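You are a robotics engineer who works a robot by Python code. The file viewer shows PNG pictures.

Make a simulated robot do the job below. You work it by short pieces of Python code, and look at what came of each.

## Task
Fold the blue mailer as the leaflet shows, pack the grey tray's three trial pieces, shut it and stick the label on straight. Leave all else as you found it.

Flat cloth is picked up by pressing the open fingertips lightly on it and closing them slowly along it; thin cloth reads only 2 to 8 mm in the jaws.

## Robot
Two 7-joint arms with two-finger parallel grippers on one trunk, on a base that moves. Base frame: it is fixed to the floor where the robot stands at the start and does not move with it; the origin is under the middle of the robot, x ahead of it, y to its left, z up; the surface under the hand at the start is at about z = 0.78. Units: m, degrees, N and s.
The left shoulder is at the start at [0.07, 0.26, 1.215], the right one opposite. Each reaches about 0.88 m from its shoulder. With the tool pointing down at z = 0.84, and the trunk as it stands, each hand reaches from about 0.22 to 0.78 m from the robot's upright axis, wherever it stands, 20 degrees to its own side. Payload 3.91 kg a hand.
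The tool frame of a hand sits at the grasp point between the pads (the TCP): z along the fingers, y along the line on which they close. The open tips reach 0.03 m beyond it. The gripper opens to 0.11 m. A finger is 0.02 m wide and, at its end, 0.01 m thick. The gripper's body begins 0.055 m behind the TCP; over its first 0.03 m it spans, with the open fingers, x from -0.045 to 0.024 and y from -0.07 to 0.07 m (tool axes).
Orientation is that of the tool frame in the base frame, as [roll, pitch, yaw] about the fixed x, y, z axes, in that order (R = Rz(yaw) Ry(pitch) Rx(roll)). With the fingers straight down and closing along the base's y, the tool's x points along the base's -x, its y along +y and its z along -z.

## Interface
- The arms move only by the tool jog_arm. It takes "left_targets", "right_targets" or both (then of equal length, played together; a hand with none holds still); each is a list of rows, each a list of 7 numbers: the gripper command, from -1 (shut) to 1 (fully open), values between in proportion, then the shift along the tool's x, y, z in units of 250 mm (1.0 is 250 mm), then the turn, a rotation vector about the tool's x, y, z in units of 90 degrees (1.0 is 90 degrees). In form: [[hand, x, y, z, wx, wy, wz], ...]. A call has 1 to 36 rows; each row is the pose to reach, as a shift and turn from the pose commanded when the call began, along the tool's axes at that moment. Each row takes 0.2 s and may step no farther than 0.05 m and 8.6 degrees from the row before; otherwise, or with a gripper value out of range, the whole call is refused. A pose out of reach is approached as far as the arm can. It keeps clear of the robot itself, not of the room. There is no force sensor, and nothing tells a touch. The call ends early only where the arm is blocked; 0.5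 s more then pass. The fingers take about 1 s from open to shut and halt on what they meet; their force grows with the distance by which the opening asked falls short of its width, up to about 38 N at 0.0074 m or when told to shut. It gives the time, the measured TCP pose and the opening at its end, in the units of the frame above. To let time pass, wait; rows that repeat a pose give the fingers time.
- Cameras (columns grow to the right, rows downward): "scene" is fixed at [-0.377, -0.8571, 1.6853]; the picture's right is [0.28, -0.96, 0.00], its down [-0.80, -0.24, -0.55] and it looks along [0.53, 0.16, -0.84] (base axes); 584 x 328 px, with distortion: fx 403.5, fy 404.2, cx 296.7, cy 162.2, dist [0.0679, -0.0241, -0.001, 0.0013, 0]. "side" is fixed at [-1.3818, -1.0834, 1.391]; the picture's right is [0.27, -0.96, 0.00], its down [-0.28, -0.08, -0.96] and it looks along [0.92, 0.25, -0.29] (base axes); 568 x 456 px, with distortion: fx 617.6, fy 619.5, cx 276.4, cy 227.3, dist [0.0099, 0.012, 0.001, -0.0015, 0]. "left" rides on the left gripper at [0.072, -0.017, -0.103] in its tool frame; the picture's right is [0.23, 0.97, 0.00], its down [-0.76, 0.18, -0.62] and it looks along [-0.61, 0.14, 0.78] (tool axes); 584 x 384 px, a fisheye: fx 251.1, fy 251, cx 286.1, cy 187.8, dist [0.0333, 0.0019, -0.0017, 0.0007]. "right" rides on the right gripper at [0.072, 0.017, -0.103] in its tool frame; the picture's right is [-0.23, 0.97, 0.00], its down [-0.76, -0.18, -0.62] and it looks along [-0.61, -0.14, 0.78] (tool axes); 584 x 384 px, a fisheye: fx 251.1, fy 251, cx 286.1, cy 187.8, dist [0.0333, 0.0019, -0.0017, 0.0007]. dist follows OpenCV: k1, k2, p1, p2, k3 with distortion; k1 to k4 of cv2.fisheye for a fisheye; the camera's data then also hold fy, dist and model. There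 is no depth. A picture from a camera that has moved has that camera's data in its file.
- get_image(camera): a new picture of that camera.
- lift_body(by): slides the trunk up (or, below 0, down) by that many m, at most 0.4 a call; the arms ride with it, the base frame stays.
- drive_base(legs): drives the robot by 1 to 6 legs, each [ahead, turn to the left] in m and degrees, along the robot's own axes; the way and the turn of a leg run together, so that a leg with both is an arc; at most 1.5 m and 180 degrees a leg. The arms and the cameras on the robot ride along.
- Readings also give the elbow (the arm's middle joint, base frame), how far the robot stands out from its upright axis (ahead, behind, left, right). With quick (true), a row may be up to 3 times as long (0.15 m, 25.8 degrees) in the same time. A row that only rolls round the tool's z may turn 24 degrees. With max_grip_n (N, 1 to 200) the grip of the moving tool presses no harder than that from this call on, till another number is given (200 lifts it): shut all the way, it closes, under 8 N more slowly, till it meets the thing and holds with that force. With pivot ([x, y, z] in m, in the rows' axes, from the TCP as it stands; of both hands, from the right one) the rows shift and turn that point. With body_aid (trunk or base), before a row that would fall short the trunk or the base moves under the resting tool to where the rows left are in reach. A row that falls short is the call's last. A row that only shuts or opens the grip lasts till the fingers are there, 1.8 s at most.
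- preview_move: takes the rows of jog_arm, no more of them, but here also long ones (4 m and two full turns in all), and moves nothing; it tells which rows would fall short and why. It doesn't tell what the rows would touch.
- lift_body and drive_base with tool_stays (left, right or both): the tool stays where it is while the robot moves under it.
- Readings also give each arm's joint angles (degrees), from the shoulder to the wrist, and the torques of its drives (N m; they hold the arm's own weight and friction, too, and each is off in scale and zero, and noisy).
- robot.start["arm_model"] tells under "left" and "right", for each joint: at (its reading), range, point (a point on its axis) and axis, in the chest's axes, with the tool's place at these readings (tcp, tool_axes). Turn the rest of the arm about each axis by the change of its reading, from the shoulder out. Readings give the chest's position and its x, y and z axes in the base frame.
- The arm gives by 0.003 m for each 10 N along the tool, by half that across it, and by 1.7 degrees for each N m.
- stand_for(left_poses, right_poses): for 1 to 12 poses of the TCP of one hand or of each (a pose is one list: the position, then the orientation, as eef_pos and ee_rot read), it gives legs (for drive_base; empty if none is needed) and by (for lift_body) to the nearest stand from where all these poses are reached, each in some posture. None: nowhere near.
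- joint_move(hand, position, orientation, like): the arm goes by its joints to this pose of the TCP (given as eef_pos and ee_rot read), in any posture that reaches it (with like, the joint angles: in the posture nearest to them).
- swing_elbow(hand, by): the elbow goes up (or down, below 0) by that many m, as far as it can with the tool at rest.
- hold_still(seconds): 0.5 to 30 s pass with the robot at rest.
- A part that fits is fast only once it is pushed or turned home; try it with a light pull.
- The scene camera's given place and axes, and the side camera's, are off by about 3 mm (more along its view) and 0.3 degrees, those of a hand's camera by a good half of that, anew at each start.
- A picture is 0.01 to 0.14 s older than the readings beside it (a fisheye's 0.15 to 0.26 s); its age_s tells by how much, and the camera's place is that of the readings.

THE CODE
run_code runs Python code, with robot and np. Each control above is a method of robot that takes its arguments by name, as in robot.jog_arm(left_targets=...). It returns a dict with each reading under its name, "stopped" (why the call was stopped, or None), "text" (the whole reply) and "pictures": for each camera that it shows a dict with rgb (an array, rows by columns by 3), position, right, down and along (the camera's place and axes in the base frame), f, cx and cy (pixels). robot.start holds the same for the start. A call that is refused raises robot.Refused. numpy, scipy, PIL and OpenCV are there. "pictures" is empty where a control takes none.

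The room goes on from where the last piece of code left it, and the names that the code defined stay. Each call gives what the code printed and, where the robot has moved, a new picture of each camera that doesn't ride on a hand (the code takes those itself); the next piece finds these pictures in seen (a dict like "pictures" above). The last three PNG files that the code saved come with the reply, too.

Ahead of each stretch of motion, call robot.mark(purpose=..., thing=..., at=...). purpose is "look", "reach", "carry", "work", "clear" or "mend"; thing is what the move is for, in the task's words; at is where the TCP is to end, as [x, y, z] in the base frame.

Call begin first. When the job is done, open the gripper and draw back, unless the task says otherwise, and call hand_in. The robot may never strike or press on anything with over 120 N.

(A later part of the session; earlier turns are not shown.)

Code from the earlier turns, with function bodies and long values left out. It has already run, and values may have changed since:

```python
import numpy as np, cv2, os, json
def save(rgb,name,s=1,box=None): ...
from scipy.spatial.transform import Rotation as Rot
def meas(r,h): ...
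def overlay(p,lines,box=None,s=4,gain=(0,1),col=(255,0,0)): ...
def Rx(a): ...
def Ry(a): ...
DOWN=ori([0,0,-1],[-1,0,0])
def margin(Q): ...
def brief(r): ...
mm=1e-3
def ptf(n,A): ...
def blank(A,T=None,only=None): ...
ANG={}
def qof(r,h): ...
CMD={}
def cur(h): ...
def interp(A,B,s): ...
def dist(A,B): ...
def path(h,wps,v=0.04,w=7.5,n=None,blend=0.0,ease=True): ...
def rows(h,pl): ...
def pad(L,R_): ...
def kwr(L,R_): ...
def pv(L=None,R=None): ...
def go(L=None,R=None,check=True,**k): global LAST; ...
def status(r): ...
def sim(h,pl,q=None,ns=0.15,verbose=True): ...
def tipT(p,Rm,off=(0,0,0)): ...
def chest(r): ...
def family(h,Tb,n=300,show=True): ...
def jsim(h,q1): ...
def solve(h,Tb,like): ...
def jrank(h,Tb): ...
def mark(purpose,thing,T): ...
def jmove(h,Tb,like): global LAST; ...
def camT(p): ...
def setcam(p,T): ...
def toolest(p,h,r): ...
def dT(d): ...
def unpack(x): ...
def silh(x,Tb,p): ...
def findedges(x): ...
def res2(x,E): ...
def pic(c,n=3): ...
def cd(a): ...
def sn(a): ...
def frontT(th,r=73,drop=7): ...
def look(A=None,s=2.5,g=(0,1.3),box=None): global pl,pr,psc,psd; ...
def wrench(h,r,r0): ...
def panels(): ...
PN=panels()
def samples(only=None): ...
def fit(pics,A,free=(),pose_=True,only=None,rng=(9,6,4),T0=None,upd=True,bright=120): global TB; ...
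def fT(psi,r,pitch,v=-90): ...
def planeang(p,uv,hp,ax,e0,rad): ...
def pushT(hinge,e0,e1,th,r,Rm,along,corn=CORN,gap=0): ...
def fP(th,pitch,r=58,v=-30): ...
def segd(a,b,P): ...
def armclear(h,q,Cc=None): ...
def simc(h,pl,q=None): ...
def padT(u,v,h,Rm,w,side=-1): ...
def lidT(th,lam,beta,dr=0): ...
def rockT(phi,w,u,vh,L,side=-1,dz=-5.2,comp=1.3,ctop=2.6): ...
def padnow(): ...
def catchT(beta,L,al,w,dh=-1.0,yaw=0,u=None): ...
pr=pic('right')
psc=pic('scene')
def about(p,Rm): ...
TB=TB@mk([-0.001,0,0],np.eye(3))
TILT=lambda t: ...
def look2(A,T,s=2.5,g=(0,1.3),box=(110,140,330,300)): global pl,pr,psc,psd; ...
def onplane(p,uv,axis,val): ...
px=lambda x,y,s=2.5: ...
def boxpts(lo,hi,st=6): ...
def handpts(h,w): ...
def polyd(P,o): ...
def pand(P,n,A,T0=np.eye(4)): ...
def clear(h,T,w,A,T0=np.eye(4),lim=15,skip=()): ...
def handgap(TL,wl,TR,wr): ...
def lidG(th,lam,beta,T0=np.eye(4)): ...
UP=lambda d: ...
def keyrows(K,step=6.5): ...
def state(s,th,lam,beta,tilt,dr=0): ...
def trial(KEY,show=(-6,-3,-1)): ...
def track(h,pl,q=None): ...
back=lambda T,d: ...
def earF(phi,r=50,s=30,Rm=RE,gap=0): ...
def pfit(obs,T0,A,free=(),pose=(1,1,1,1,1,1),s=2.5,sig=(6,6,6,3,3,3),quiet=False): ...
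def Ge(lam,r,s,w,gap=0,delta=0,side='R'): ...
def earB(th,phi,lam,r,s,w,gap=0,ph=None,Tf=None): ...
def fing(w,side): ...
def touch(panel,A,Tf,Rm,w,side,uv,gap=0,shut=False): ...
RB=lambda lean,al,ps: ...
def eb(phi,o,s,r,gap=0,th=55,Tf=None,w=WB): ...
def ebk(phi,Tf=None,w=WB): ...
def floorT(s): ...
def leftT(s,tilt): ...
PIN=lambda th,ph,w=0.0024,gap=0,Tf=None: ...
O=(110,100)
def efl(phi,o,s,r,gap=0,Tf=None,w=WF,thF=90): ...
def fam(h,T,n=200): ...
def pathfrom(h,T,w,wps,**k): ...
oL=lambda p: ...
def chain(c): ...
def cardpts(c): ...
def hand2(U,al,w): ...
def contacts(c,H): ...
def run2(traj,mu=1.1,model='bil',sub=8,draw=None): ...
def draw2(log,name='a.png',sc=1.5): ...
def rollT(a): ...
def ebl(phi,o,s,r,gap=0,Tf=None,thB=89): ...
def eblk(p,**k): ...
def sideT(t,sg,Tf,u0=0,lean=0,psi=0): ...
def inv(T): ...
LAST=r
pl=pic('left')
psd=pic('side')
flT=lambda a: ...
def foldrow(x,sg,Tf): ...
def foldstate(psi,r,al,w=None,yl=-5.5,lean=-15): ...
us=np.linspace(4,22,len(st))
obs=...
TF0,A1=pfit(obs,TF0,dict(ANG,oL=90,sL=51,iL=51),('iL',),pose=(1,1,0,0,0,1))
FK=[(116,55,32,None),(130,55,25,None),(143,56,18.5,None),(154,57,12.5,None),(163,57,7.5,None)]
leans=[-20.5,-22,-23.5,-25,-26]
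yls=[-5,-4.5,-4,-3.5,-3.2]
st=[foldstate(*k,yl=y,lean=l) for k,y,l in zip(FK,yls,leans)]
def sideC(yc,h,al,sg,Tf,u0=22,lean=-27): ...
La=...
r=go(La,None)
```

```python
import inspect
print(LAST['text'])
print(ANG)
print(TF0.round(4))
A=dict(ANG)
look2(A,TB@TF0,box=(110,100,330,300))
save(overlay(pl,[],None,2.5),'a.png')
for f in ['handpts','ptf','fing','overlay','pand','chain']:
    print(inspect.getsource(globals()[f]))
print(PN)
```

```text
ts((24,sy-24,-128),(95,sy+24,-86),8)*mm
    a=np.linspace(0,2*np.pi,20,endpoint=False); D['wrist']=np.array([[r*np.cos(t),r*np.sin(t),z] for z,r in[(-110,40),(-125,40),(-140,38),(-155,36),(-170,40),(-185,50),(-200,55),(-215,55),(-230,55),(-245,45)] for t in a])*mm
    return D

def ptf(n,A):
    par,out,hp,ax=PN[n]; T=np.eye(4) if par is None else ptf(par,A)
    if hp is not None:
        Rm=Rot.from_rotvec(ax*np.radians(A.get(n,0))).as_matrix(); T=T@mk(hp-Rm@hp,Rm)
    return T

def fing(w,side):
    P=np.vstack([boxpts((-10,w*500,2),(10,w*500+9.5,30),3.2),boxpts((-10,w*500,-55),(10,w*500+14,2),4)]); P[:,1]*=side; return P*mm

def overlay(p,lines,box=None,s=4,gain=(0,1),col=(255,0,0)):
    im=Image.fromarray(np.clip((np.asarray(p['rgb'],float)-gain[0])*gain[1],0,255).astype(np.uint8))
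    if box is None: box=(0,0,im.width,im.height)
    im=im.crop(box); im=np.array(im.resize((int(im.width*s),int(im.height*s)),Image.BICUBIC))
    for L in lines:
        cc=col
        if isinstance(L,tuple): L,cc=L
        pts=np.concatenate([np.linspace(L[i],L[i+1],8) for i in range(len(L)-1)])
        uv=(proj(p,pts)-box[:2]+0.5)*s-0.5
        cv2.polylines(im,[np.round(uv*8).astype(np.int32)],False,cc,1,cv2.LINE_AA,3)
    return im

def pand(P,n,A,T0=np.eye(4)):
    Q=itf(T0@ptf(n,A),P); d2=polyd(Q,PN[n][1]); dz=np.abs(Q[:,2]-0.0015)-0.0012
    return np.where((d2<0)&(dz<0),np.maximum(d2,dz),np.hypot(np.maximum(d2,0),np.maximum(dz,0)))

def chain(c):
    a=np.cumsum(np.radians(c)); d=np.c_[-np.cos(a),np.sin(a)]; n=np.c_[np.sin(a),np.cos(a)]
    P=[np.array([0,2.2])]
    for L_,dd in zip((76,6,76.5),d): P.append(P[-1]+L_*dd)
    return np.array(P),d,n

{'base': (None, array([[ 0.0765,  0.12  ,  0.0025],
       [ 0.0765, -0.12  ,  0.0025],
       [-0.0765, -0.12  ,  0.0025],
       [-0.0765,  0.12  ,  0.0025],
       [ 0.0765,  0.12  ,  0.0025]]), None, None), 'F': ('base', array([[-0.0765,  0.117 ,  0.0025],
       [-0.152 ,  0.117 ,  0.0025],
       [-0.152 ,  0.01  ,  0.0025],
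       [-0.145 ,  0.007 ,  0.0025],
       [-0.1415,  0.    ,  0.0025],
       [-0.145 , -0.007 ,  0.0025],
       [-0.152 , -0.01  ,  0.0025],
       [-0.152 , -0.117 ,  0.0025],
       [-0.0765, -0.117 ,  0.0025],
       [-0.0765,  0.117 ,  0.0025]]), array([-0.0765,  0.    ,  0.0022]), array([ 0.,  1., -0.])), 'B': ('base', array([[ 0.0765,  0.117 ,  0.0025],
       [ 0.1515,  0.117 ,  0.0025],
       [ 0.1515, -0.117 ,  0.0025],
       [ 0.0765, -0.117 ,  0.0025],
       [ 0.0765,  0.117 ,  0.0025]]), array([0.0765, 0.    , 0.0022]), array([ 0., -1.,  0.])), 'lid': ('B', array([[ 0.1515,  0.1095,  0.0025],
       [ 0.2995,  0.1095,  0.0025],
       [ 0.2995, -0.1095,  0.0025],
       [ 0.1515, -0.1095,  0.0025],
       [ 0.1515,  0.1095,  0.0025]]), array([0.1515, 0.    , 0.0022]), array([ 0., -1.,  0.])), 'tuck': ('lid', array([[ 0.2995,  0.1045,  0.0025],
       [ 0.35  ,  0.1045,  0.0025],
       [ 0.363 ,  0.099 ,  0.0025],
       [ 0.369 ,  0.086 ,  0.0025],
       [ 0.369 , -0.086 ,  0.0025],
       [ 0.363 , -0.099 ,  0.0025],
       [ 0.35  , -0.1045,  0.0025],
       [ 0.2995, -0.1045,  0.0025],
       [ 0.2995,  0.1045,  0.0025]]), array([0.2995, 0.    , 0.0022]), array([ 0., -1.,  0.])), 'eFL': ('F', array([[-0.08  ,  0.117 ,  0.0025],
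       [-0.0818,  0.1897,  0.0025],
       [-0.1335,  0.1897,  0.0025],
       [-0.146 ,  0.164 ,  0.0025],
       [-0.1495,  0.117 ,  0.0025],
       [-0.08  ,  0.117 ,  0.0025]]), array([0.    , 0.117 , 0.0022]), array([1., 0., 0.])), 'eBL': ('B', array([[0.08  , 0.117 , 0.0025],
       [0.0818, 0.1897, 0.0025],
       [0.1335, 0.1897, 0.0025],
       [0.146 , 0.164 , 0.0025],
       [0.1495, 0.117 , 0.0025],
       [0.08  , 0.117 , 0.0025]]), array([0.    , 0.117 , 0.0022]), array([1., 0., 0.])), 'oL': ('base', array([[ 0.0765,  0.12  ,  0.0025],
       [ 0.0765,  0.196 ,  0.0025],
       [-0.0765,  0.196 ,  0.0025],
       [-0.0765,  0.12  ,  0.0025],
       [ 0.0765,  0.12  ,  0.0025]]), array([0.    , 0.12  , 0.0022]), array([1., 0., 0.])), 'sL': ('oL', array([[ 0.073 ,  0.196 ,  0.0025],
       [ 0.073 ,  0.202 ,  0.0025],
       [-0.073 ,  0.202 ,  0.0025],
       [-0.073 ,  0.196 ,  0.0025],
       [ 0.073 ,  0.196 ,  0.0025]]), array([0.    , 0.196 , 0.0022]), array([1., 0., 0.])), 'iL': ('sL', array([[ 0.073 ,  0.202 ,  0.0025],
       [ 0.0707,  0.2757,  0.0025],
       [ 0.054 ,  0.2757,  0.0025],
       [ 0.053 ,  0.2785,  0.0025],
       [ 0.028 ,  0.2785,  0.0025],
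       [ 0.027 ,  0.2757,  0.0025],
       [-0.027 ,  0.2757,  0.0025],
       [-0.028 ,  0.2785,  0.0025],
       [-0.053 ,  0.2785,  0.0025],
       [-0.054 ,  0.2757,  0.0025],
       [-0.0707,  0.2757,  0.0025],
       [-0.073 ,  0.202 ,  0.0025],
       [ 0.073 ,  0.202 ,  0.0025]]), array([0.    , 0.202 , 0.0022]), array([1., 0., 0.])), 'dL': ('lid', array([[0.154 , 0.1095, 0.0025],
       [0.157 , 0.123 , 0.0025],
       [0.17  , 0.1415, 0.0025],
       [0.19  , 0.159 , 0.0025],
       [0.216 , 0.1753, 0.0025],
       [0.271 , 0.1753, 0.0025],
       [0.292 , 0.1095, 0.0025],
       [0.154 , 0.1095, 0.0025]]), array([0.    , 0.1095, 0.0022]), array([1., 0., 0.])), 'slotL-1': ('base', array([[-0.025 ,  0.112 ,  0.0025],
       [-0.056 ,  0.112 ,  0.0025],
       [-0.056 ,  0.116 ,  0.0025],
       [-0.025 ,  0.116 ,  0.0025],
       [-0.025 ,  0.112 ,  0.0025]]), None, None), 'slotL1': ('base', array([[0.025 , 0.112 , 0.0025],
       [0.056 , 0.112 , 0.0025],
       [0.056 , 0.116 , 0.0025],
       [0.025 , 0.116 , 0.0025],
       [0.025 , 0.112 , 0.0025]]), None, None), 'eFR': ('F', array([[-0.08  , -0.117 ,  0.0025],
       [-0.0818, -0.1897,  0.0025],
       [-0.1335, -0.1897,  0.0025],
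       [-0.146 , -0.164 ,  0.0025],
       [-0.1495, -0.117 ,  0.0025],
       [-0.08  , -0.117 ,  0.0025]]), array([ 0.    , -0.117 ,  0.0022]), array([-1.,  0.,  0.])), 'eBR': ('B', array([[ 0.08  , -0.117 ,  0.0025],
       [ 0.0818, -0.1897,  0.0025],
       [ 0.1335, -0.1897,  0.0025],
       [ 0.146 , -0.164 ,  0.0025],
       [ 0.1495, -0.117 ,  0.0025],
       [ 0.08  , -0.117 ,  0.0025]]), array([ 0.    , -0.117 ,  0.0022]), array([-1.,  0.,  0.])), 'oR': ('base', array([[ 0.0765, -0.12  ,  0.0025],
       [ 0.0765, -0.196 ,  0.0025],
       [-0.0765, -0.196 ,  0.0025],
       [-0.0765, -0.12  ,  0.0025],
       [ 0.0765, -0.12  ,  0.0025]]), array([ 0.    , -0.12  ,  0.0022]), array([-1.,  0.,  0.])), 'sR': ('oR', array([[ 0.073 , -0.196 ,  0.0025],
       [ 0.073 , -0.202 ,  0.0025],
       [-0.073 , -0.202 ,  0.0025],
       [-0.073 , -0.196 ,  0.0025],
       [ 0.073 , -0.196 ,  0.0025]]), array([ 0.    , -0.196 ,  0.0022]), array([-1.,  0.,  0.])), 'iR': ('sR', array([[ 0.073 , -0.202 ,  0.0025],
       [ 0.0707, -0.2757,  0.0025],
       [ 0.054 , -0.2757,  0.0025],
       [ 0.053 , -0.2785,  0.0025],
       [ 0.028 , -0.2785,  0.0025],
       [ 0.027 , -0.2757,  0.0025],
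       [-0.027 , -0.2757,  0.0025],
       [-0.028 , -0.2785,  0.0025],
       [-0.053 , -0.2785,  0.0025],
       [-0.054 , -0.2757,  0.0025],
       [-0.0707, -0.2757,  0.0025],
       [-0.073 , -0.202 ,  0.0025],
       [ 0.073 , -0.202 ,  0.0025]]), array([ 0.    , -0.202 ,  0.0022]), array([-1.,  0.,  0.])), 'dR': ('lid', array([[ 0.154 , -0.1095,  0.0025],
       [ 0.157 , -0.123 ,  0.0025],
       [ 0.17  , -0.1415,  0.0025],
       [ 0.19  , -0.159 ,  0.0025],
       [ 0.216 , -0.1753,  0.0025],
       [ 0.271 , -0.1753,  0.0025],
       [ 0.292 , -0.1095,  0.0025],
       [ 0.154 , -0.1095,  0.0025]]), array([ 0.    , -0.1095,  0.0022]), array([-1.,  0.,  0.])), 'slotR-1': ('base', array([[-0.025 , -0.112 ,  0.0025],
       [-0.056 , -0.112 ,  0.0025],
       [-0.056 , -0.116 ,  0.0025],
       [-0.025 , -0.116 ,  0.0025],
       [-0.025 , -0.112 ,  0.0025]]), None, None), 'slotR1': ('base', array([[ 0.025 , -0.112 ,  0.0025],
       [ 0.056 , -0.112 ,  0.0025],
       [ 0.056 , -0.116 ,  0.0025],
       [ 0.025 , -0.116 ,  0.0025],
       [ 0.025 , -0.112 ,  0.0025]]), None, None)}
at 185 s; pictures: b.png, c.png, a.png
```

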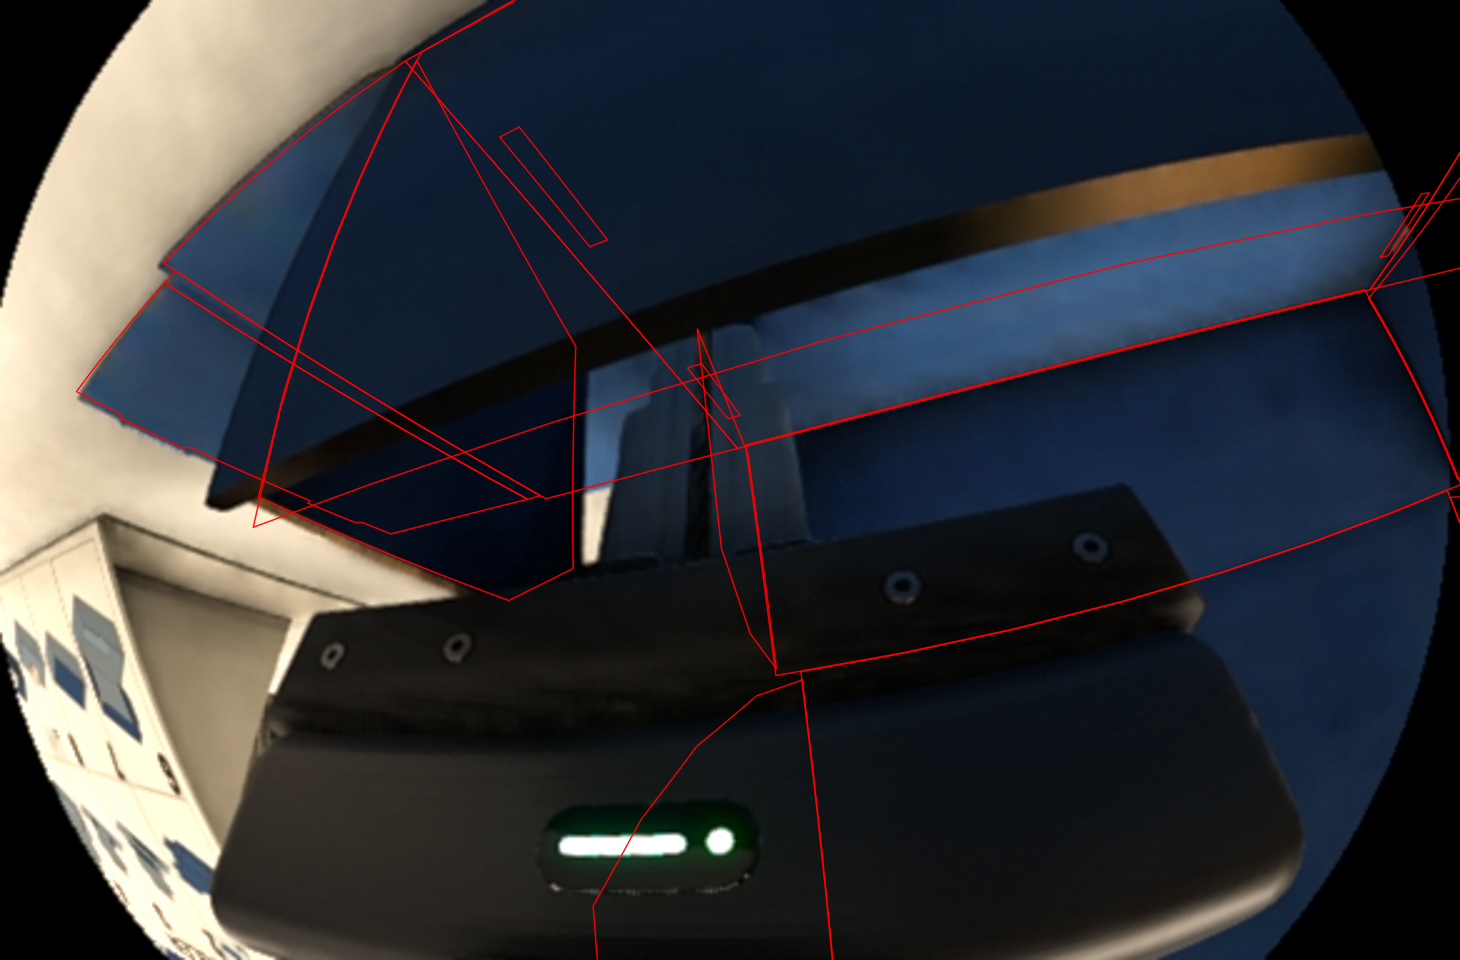

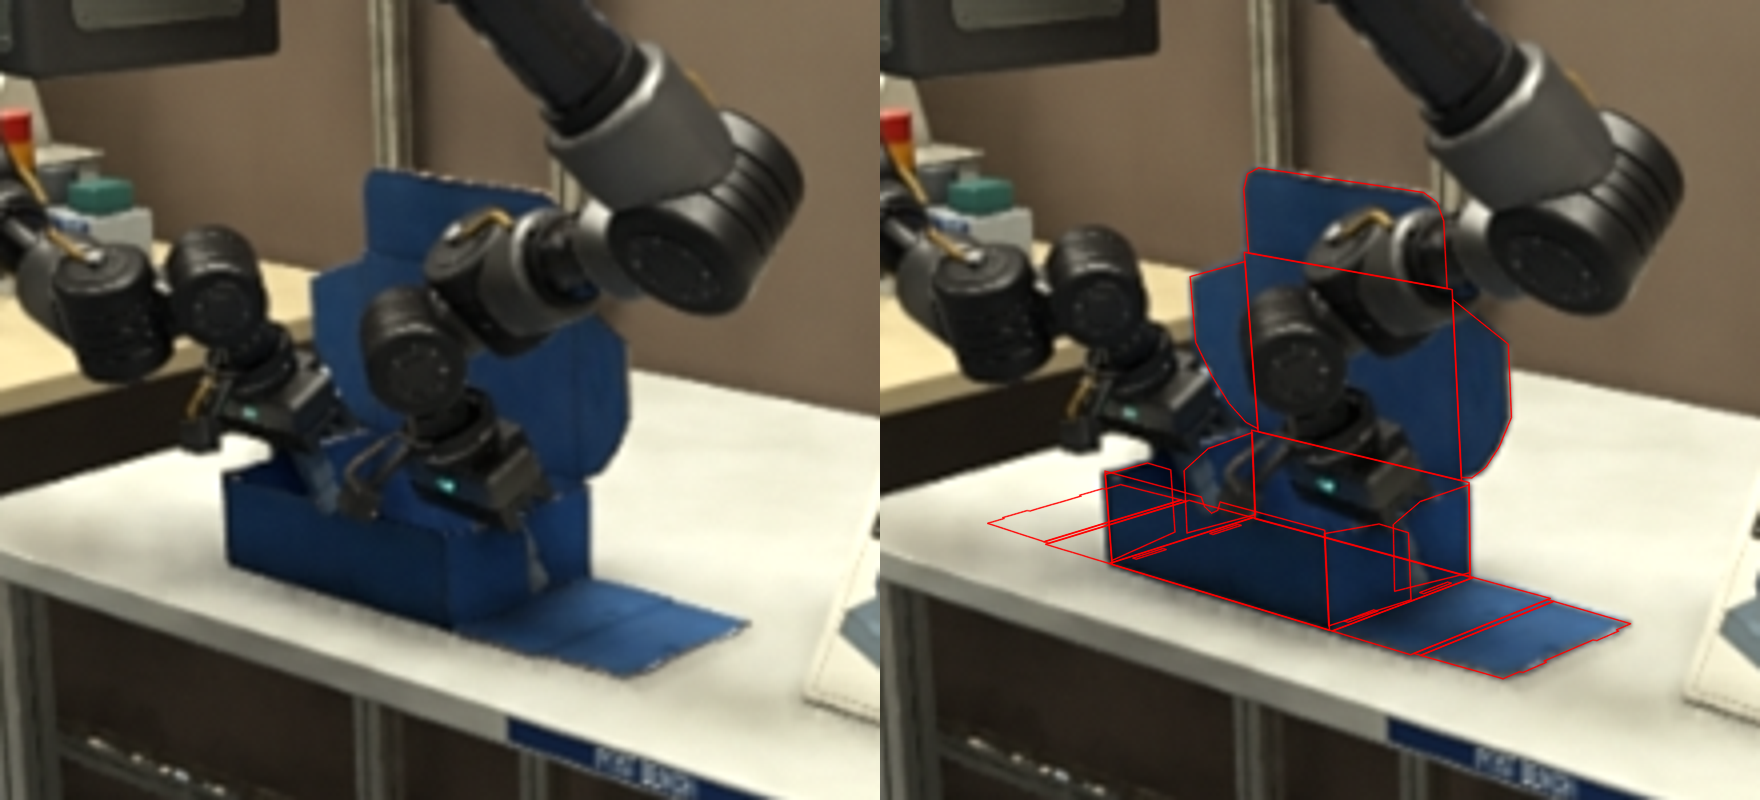

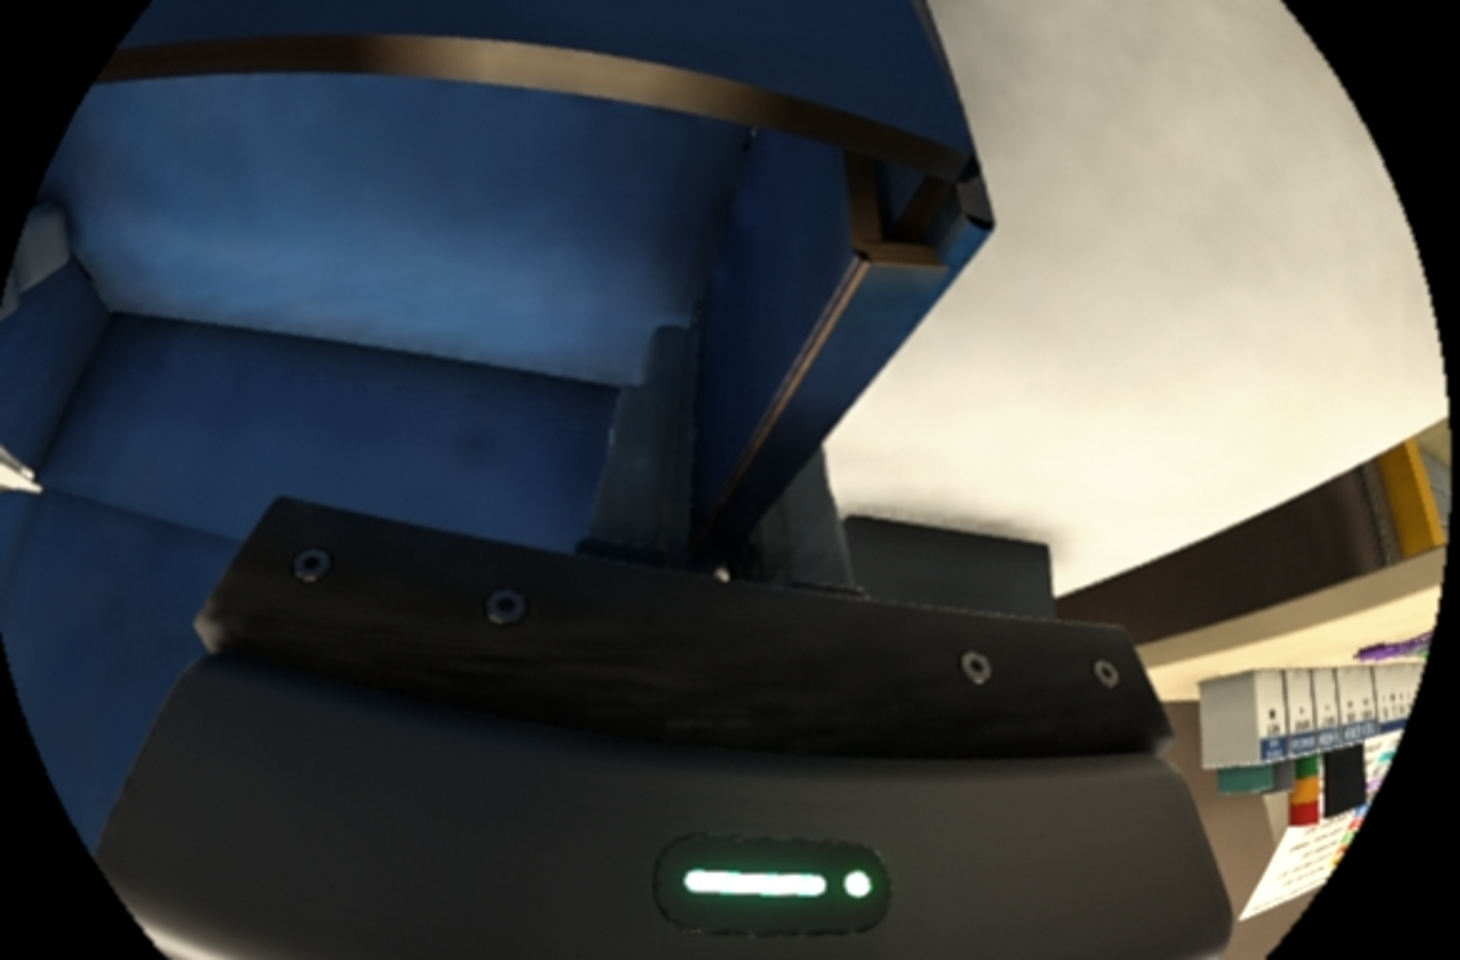

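```python
print([k for k in robot.start.keys()])
print(robot.start['text'][:1500])
A=dict(ANG,oL=90,sL=90,iL=90,F=86,eFL=90,eBL=90)
B=blank(A,TB@TF0)
ims=[pic('left') for _ in range(4)]
pa=dict(ims[0]); pa['rgb']=np.mean([np.asarray(i['rgb'],float) for i in ims],0)
a=overlay(pa,[],(240,20,420,250),5,(0,2.0)); b=overlay(pa,B,(240,20,420,250),5,(0,2.0))
save(np.hstack([a,b]),'a.png')
save(overlay(psc,[],(60,60,330,260),5,(0,1.3)),'b.png')
```

```text
['stopped', 'text', 'time_s', 'left_eef_pos', 'left_ee_rot', 'left_width', 'left_joint angles', 'left_joint torques', 'left_elbow', 'right_eef_pos', 'right_ee_rot', 'right_width', 'right_joint angles', 'right_joint torques', 'right_elbow', 'trunk travel left (down, up)', 'robot x, y, heading', 'stands out', 'chest position', 'chest axes', 'pictures', 'arm_model']
time_s: 0.0
left_eef_pos: [0.4576, -0.0104, 1.021]
left_ee_rot: [-179.9, -0.1, -180.0]
left_width: 0.1099
left_joint angles: [121.9, -5.2, -119.7, 102.0, -51.8, 24.7, -162.7]
left_joint torques: [20.04, 5.27, 5.93, -3.1, 0.03, -0.01, -0.05]
left_elbow: [0.3962, 0.2001, 1.3976]
right_eef_pos: [0.3616, -0.5191, 0.9845]
right_ee_rot: [180.0, 0.0, -180.0]
right_width: 0.1099
right_joint angles: [-25.0, 112.4, 10.8, 120.3, -66.2, 9.7, 129.4]
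right_joint torques: [9.9, 16.84, 8.41, -1.89, 0.31, -0.2, -0.16]
right_elbow: [0.1622, -0.6097, 1.339]
trunk travel left (down, up): [-0.725, 0.215]
robot x, y, heading: [-0.0027, -0.0016, 0.0]
stands out: [0.506, 0.284, 0.323, 0.689]
chest position: [0.0014, -0.0003, 1.2148]
chest axes: [[1.0, 0.0, -0.0001], [0.0, 1.0, 0.0003], [0.0001, -0.0003, 1.0]]
at 185 s; pictures: a.png, b.png
```

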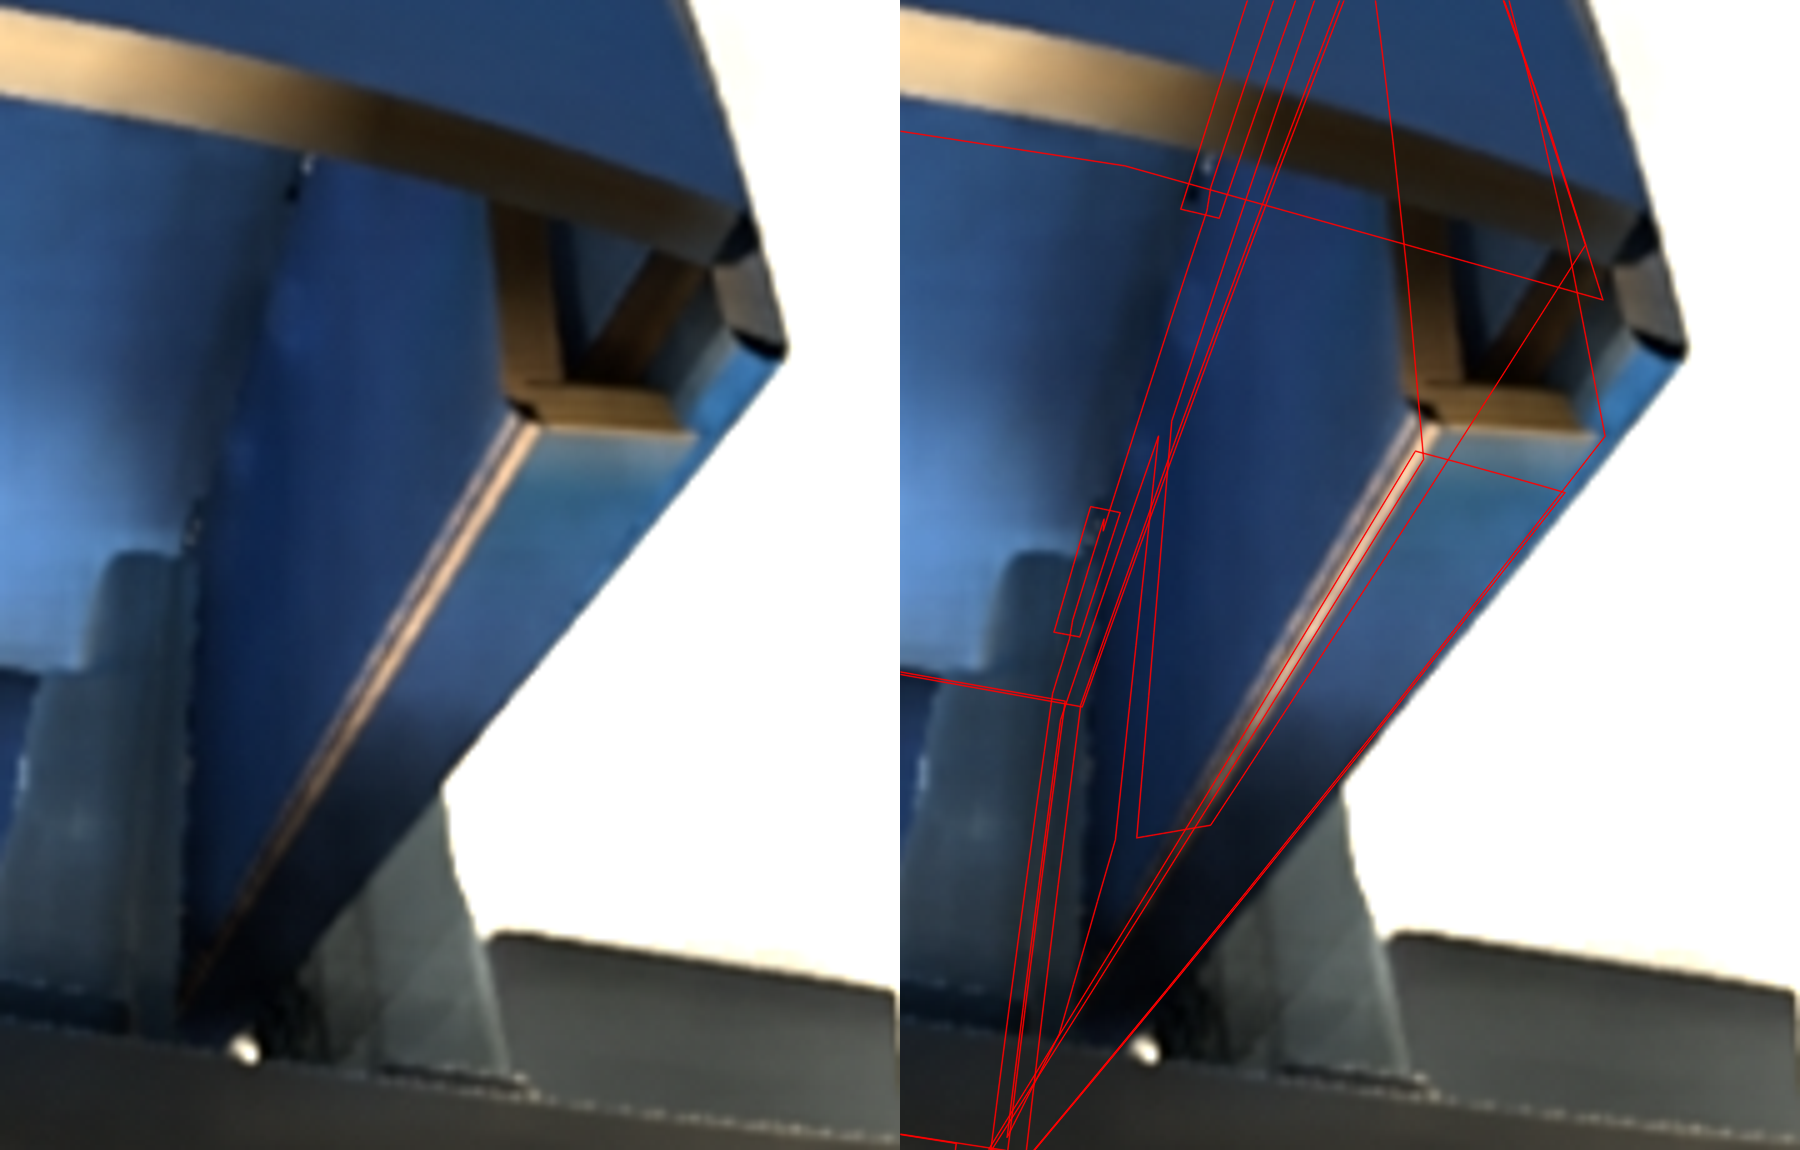

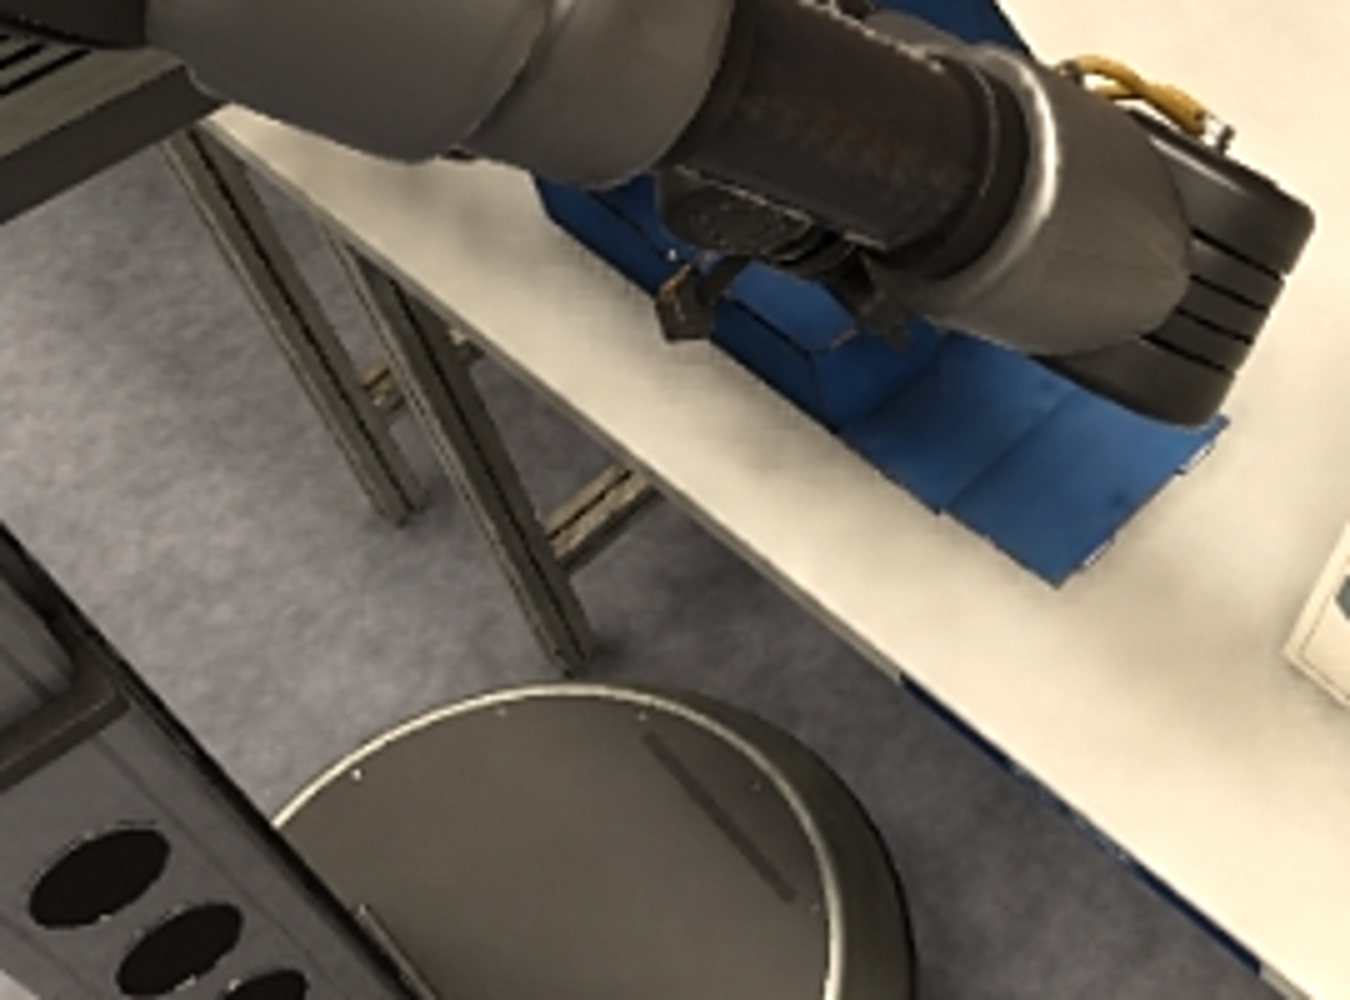

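```python
def status(r):
    print('t',r['time_s'],'stopped',r['stopped'],'chest z',r['chest position'][2])
    extra=[l for l in r['text'].split('\n') if not l.startswith(('time_s','left_','right_','trunk travel','robot x','stands out','chest ','left joints allow','right joints allow'))]
    if extra: print('  !!!!!!',extra)
    for h in('left','right'):
        T=meas(r,h); Rb=TB[:3,:3].T
        print(' ',h,'cmd',(cur(h)[:3,3]*1e3).round(1),'err',(Rb@(T[:3,3]-CMD[h][:3,3])*1e3).round(1),'rot',np.degrees(Rb@Rot.from_matrix(T[:3,:3]@CMD[h][:3,:3].T).as_rotvec()).round(1),'w',r[h+'_width'],'q',qof(r,h).round(0))
A=dict(ANG,oL=90,sL=90,iL=90,F=86,eFL=90,eBL=90)
rows=[(sideC(1.8,21,-1.5,1,TF0),0.009),(sideC(1.0,19,-2.3,1,TF0),0.009),(sideC(0.4,17,-3,1,TF0),0.009),(sideC(0.2,15,-3,1,TF0),0.009),(sideC(0.2,13,-3,1,TF0),0.009)]
print(clear('left',rows[-1][0],0.009,A,TF0,lim=12))
print(handgap(rows[-1][0],0.009,cur('right'),0.002))
mark('work','left side wall: press tabs into their slots',rows[-1][0])
r0=LAST
r=go(L=rows)
print(wrench('left',r,r0))
def lookL(A,Tf,box=(240,20,420,250),s=5,g=(0,2.0),h='left'):
    ims=[pic(h) for _ in range(3)]
    pa=dict(ims[0]); pa['rgb']=np.mean([np.asarray(i['rgb'],float) for i in ims],0)
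    B=blank(A,TB@Tf)
    save(np.hstack([overlay(pa,[],box,s,g),overlay(pa,B,box,s,g)]),'a.png'); return pa
pa=lookL(A,TF0)
```

```text
f+/table:8.7 f+/base:7.5 f+/eFL:2.6 f+/eBL:3 f+/oL:-0.9 f+/sL:0.8 f+/iL:6.4 f-/table:7.7 f-/base:5 f-/eFL:3 f-/eBL:1 f-/oL:4 f-/sL:2.1 f-/iL:-1.2 body/eFL:2.7 body/oL:-0.9 body/sL:0.5 body/iL:-0.4 cam/F:8.7
85
Traceback (most recent call last):
  File "code112", line 14, in <module>
    r=go(L=rows)
  File "code12", line 82, in go
    if check and not pv(L,R): raise RuntimeError('not in reach')
                     ~~^^^^^
  File "code12", line 78, in pv
    r=robot.preview_move(**kwr(L,R)); print('preview:',r['text']); return r['text'].startswith('every row')
                           ~~~^^^^^
  File "code12", line 74, in kwr
    if L: kw['left_targets']=rows('left',L)
                             ~~~~^^^^^^^^^^
TypeError: 'list' object is not callable
at 185 s; pictures: none, as the robot has not moved
```

```python
pl_=rows
def jogrows(h,pl):
    T0=np.linalg.inv(CMD[h]); out=[]
    for T,g in pl:
        D=T0@TB@T
        out.append([float(np.clip(2*g/0.11-1,-1,1))]+[float(x) for x in D[:3,3]/0.25]+[float(x) for x in np.degrees(Rot.from_matrix(D[:3,:3]).as_rotvec())/90])
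    return out
rows=jogrows
def kwr(L,R_):
    L,R_=pad(L,R_); kw={}
    if L: kw['left_targets']=jogrows('left',L)
    if R_: kw['right_targets']=jogrows('right',R_)
    return kw
r0=LAST
r=go(L=pl_)
print(wrench('left',r,r0))
def lookL(A,Tf,box=(240,20,420,250),s=5,g=(0,2.0),h='left',fn='a.png'):
    ims=[pic(h) for _ in range(3)]
    pa=dict(ims[0]); pa['rgb']=np.mean([np.asarray(i['rgb'],float) for i in ims],0)
    B=blank(A,TB@Tf)
    save(np.hstack([overlay(pa,[],box,s,g),overlay(pa,B,box,s,g)]),fn); return pa
pa=lookL(A,TF0)
```

```text
preview: every row is in reach
t 186.2 stopped None chest z 1.389
  left cmd [ 10.2 113.8  39.7] err [-1.2 -0.5  5.7] rot [-1.4 -0.2 -0.2] w 0.0096 q [ 20.  21. -93. 102.  61. -81.  37.]
  right cmd [   5.6 -106.8   31.1] err [ 1.1 -2.2  3.5] rot [-0.2  0.  -0.2] w 0.0019 q [  42.   20. -100.   99.  -46.  -74.  147.]
(array([-6.5, -2.1,  1.7]), array([ 1.98, -1.9 ,  1.02]))
at 186 s; pictures: scene, side, a.png
```

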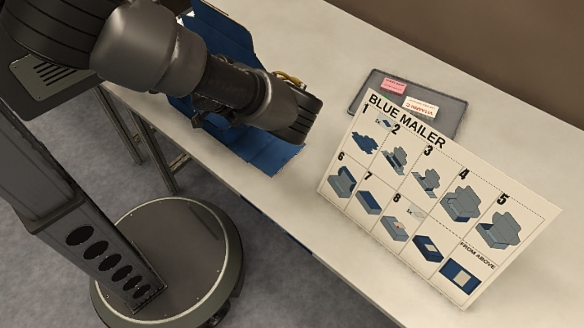

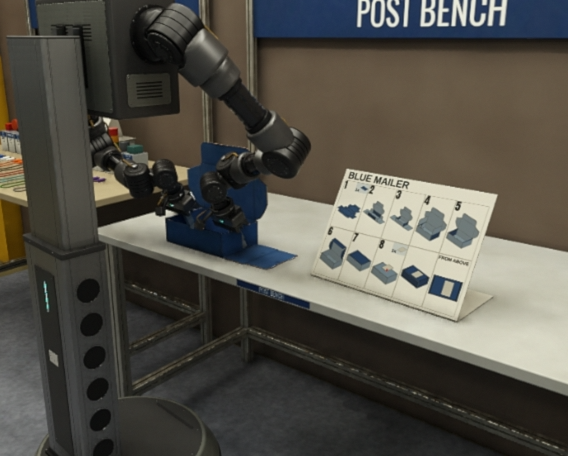

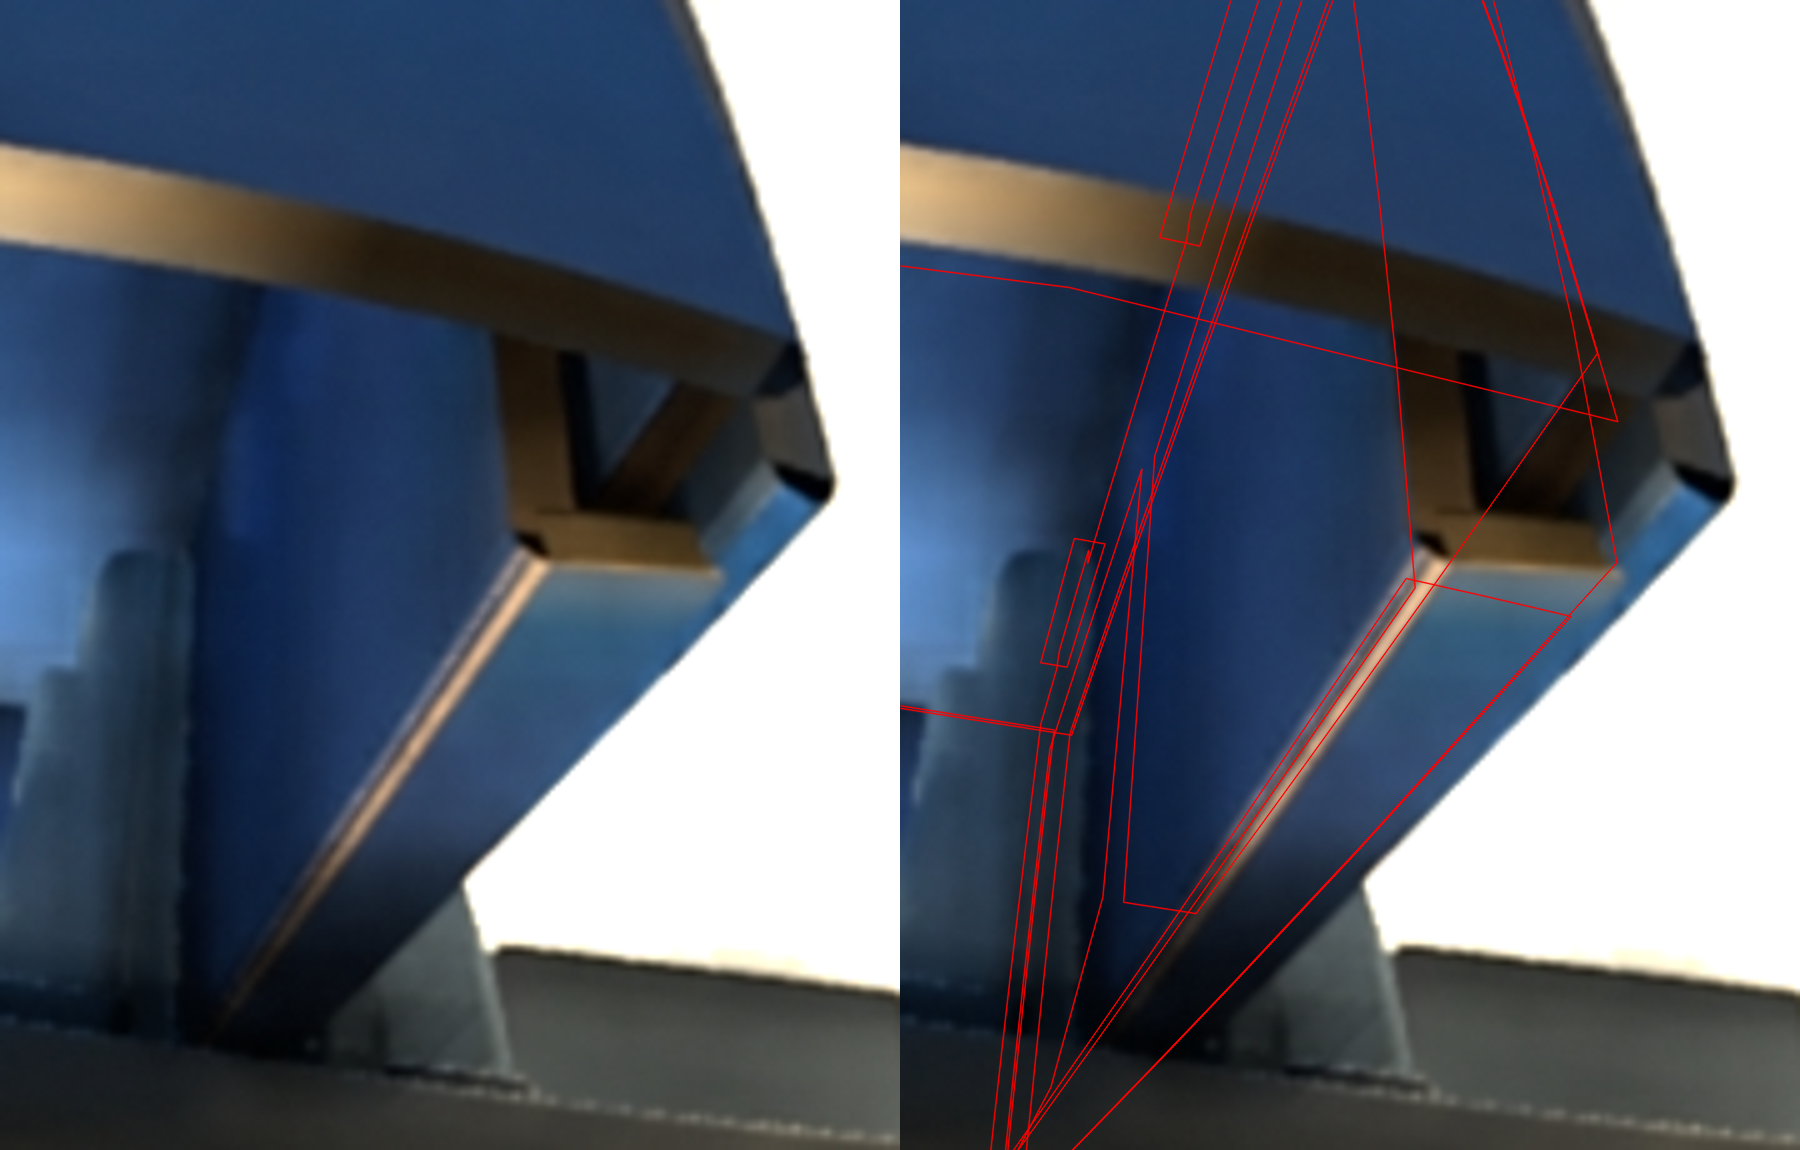

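```python
pl_=[(sideC(0.6,11,-2.6,1,TF0),0.009),(sideC(0.8,9,-2.4,1,TF0),0.009)]
r1=LAST
r=go(L=pl_)
print(wrench('left',r,r1))
pa=lookL(A,TF0)
```

```text
preview: every row is in reach
t 186.9 stopped None chest z 1.3889
  left cmd [ 10.2 113.5  35.7] err [-1.  -0.4  6. ] rot [-1.2 -0.   0.1] w 0.0096 q [ 17.  21. -90. 102.  58. -79.  37.]
  right cmd [   5.6 -106.8   31.1] err [ 1.1 -2.2  3.5] rot [-0.2  0.  -0.2] w 0.0019 q [  42.   20. -100.   99.  -47.  -74.  147.]
(array([-3.6, -1.4,  2.6]), array([ 1.56, -1.37,  0.71]))
at 187 s; pictures: scene, side, a.png
```

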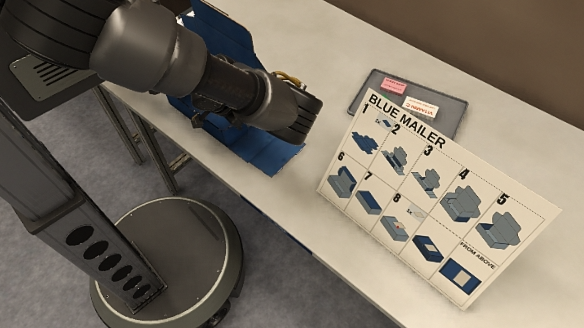

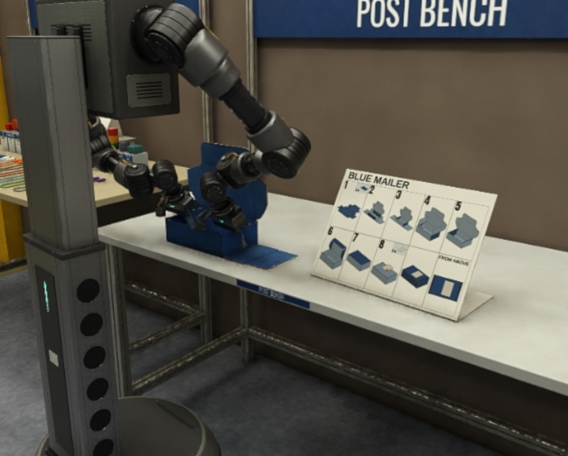

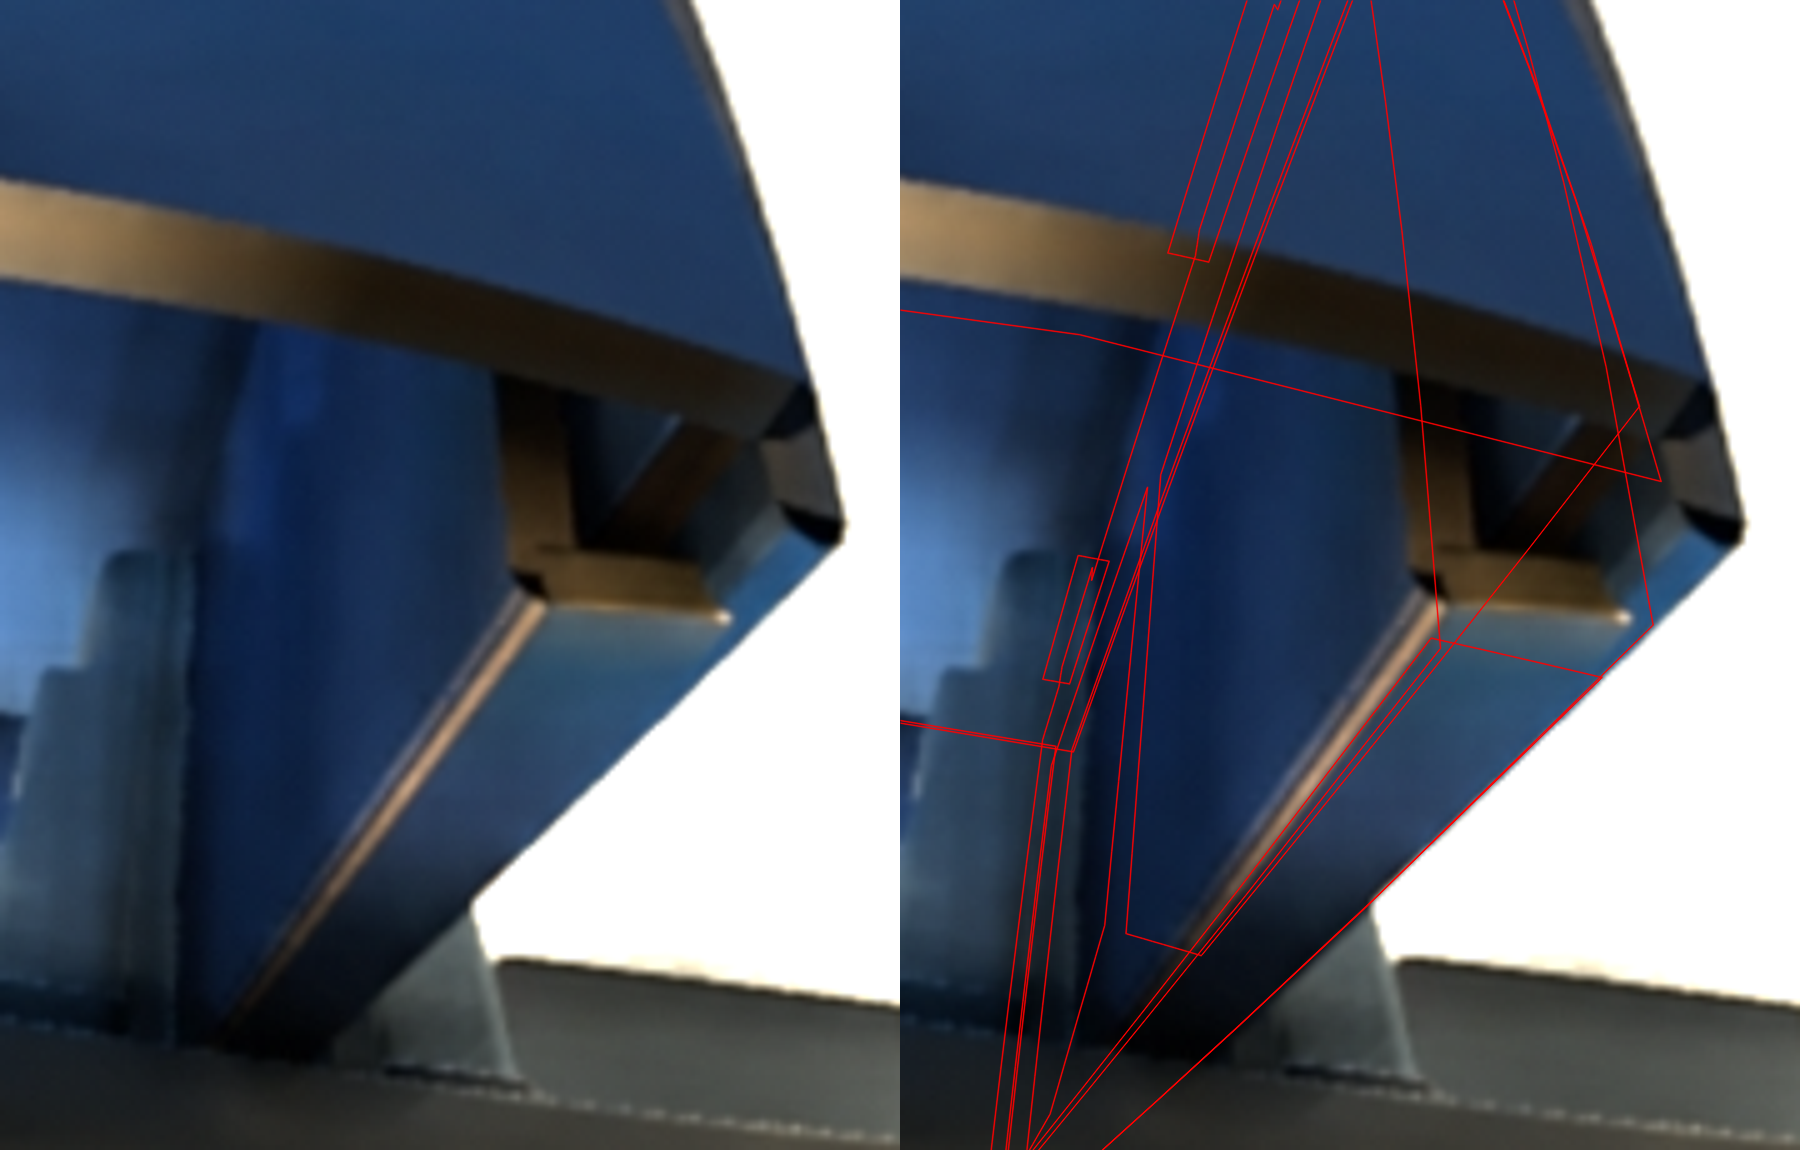

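```python
pl_=[(sideC(0.9,7,-2.3,1,TF0),0.009),(sideC(1.0,5.5,-2.2,1,TF0),0.009)]
r1=LAST
r=go(L=pl_)
pa=lookL(A,TF0)
```

```text
preview: every row is in reach
t 187.6 stopped None chest z 1.3889
  left cmd [ 10.2 113.3  32.2] err [-1.9 -0.1  6.9] rot [-1.   0.1 -0.1] w 0.0096 q [ 17.  21. -88. 102.  57. -79.  37.]
  right cmd [   5.6 -106.8   31.1] err [ 1.1 -2.2  3.4] rot [-0.2  0.  -0.2] w 0.0019 q [  42.   20. -100.   99.  -47.  -74.  147.]
at 188 s; pictures: scene, side, a.png
```

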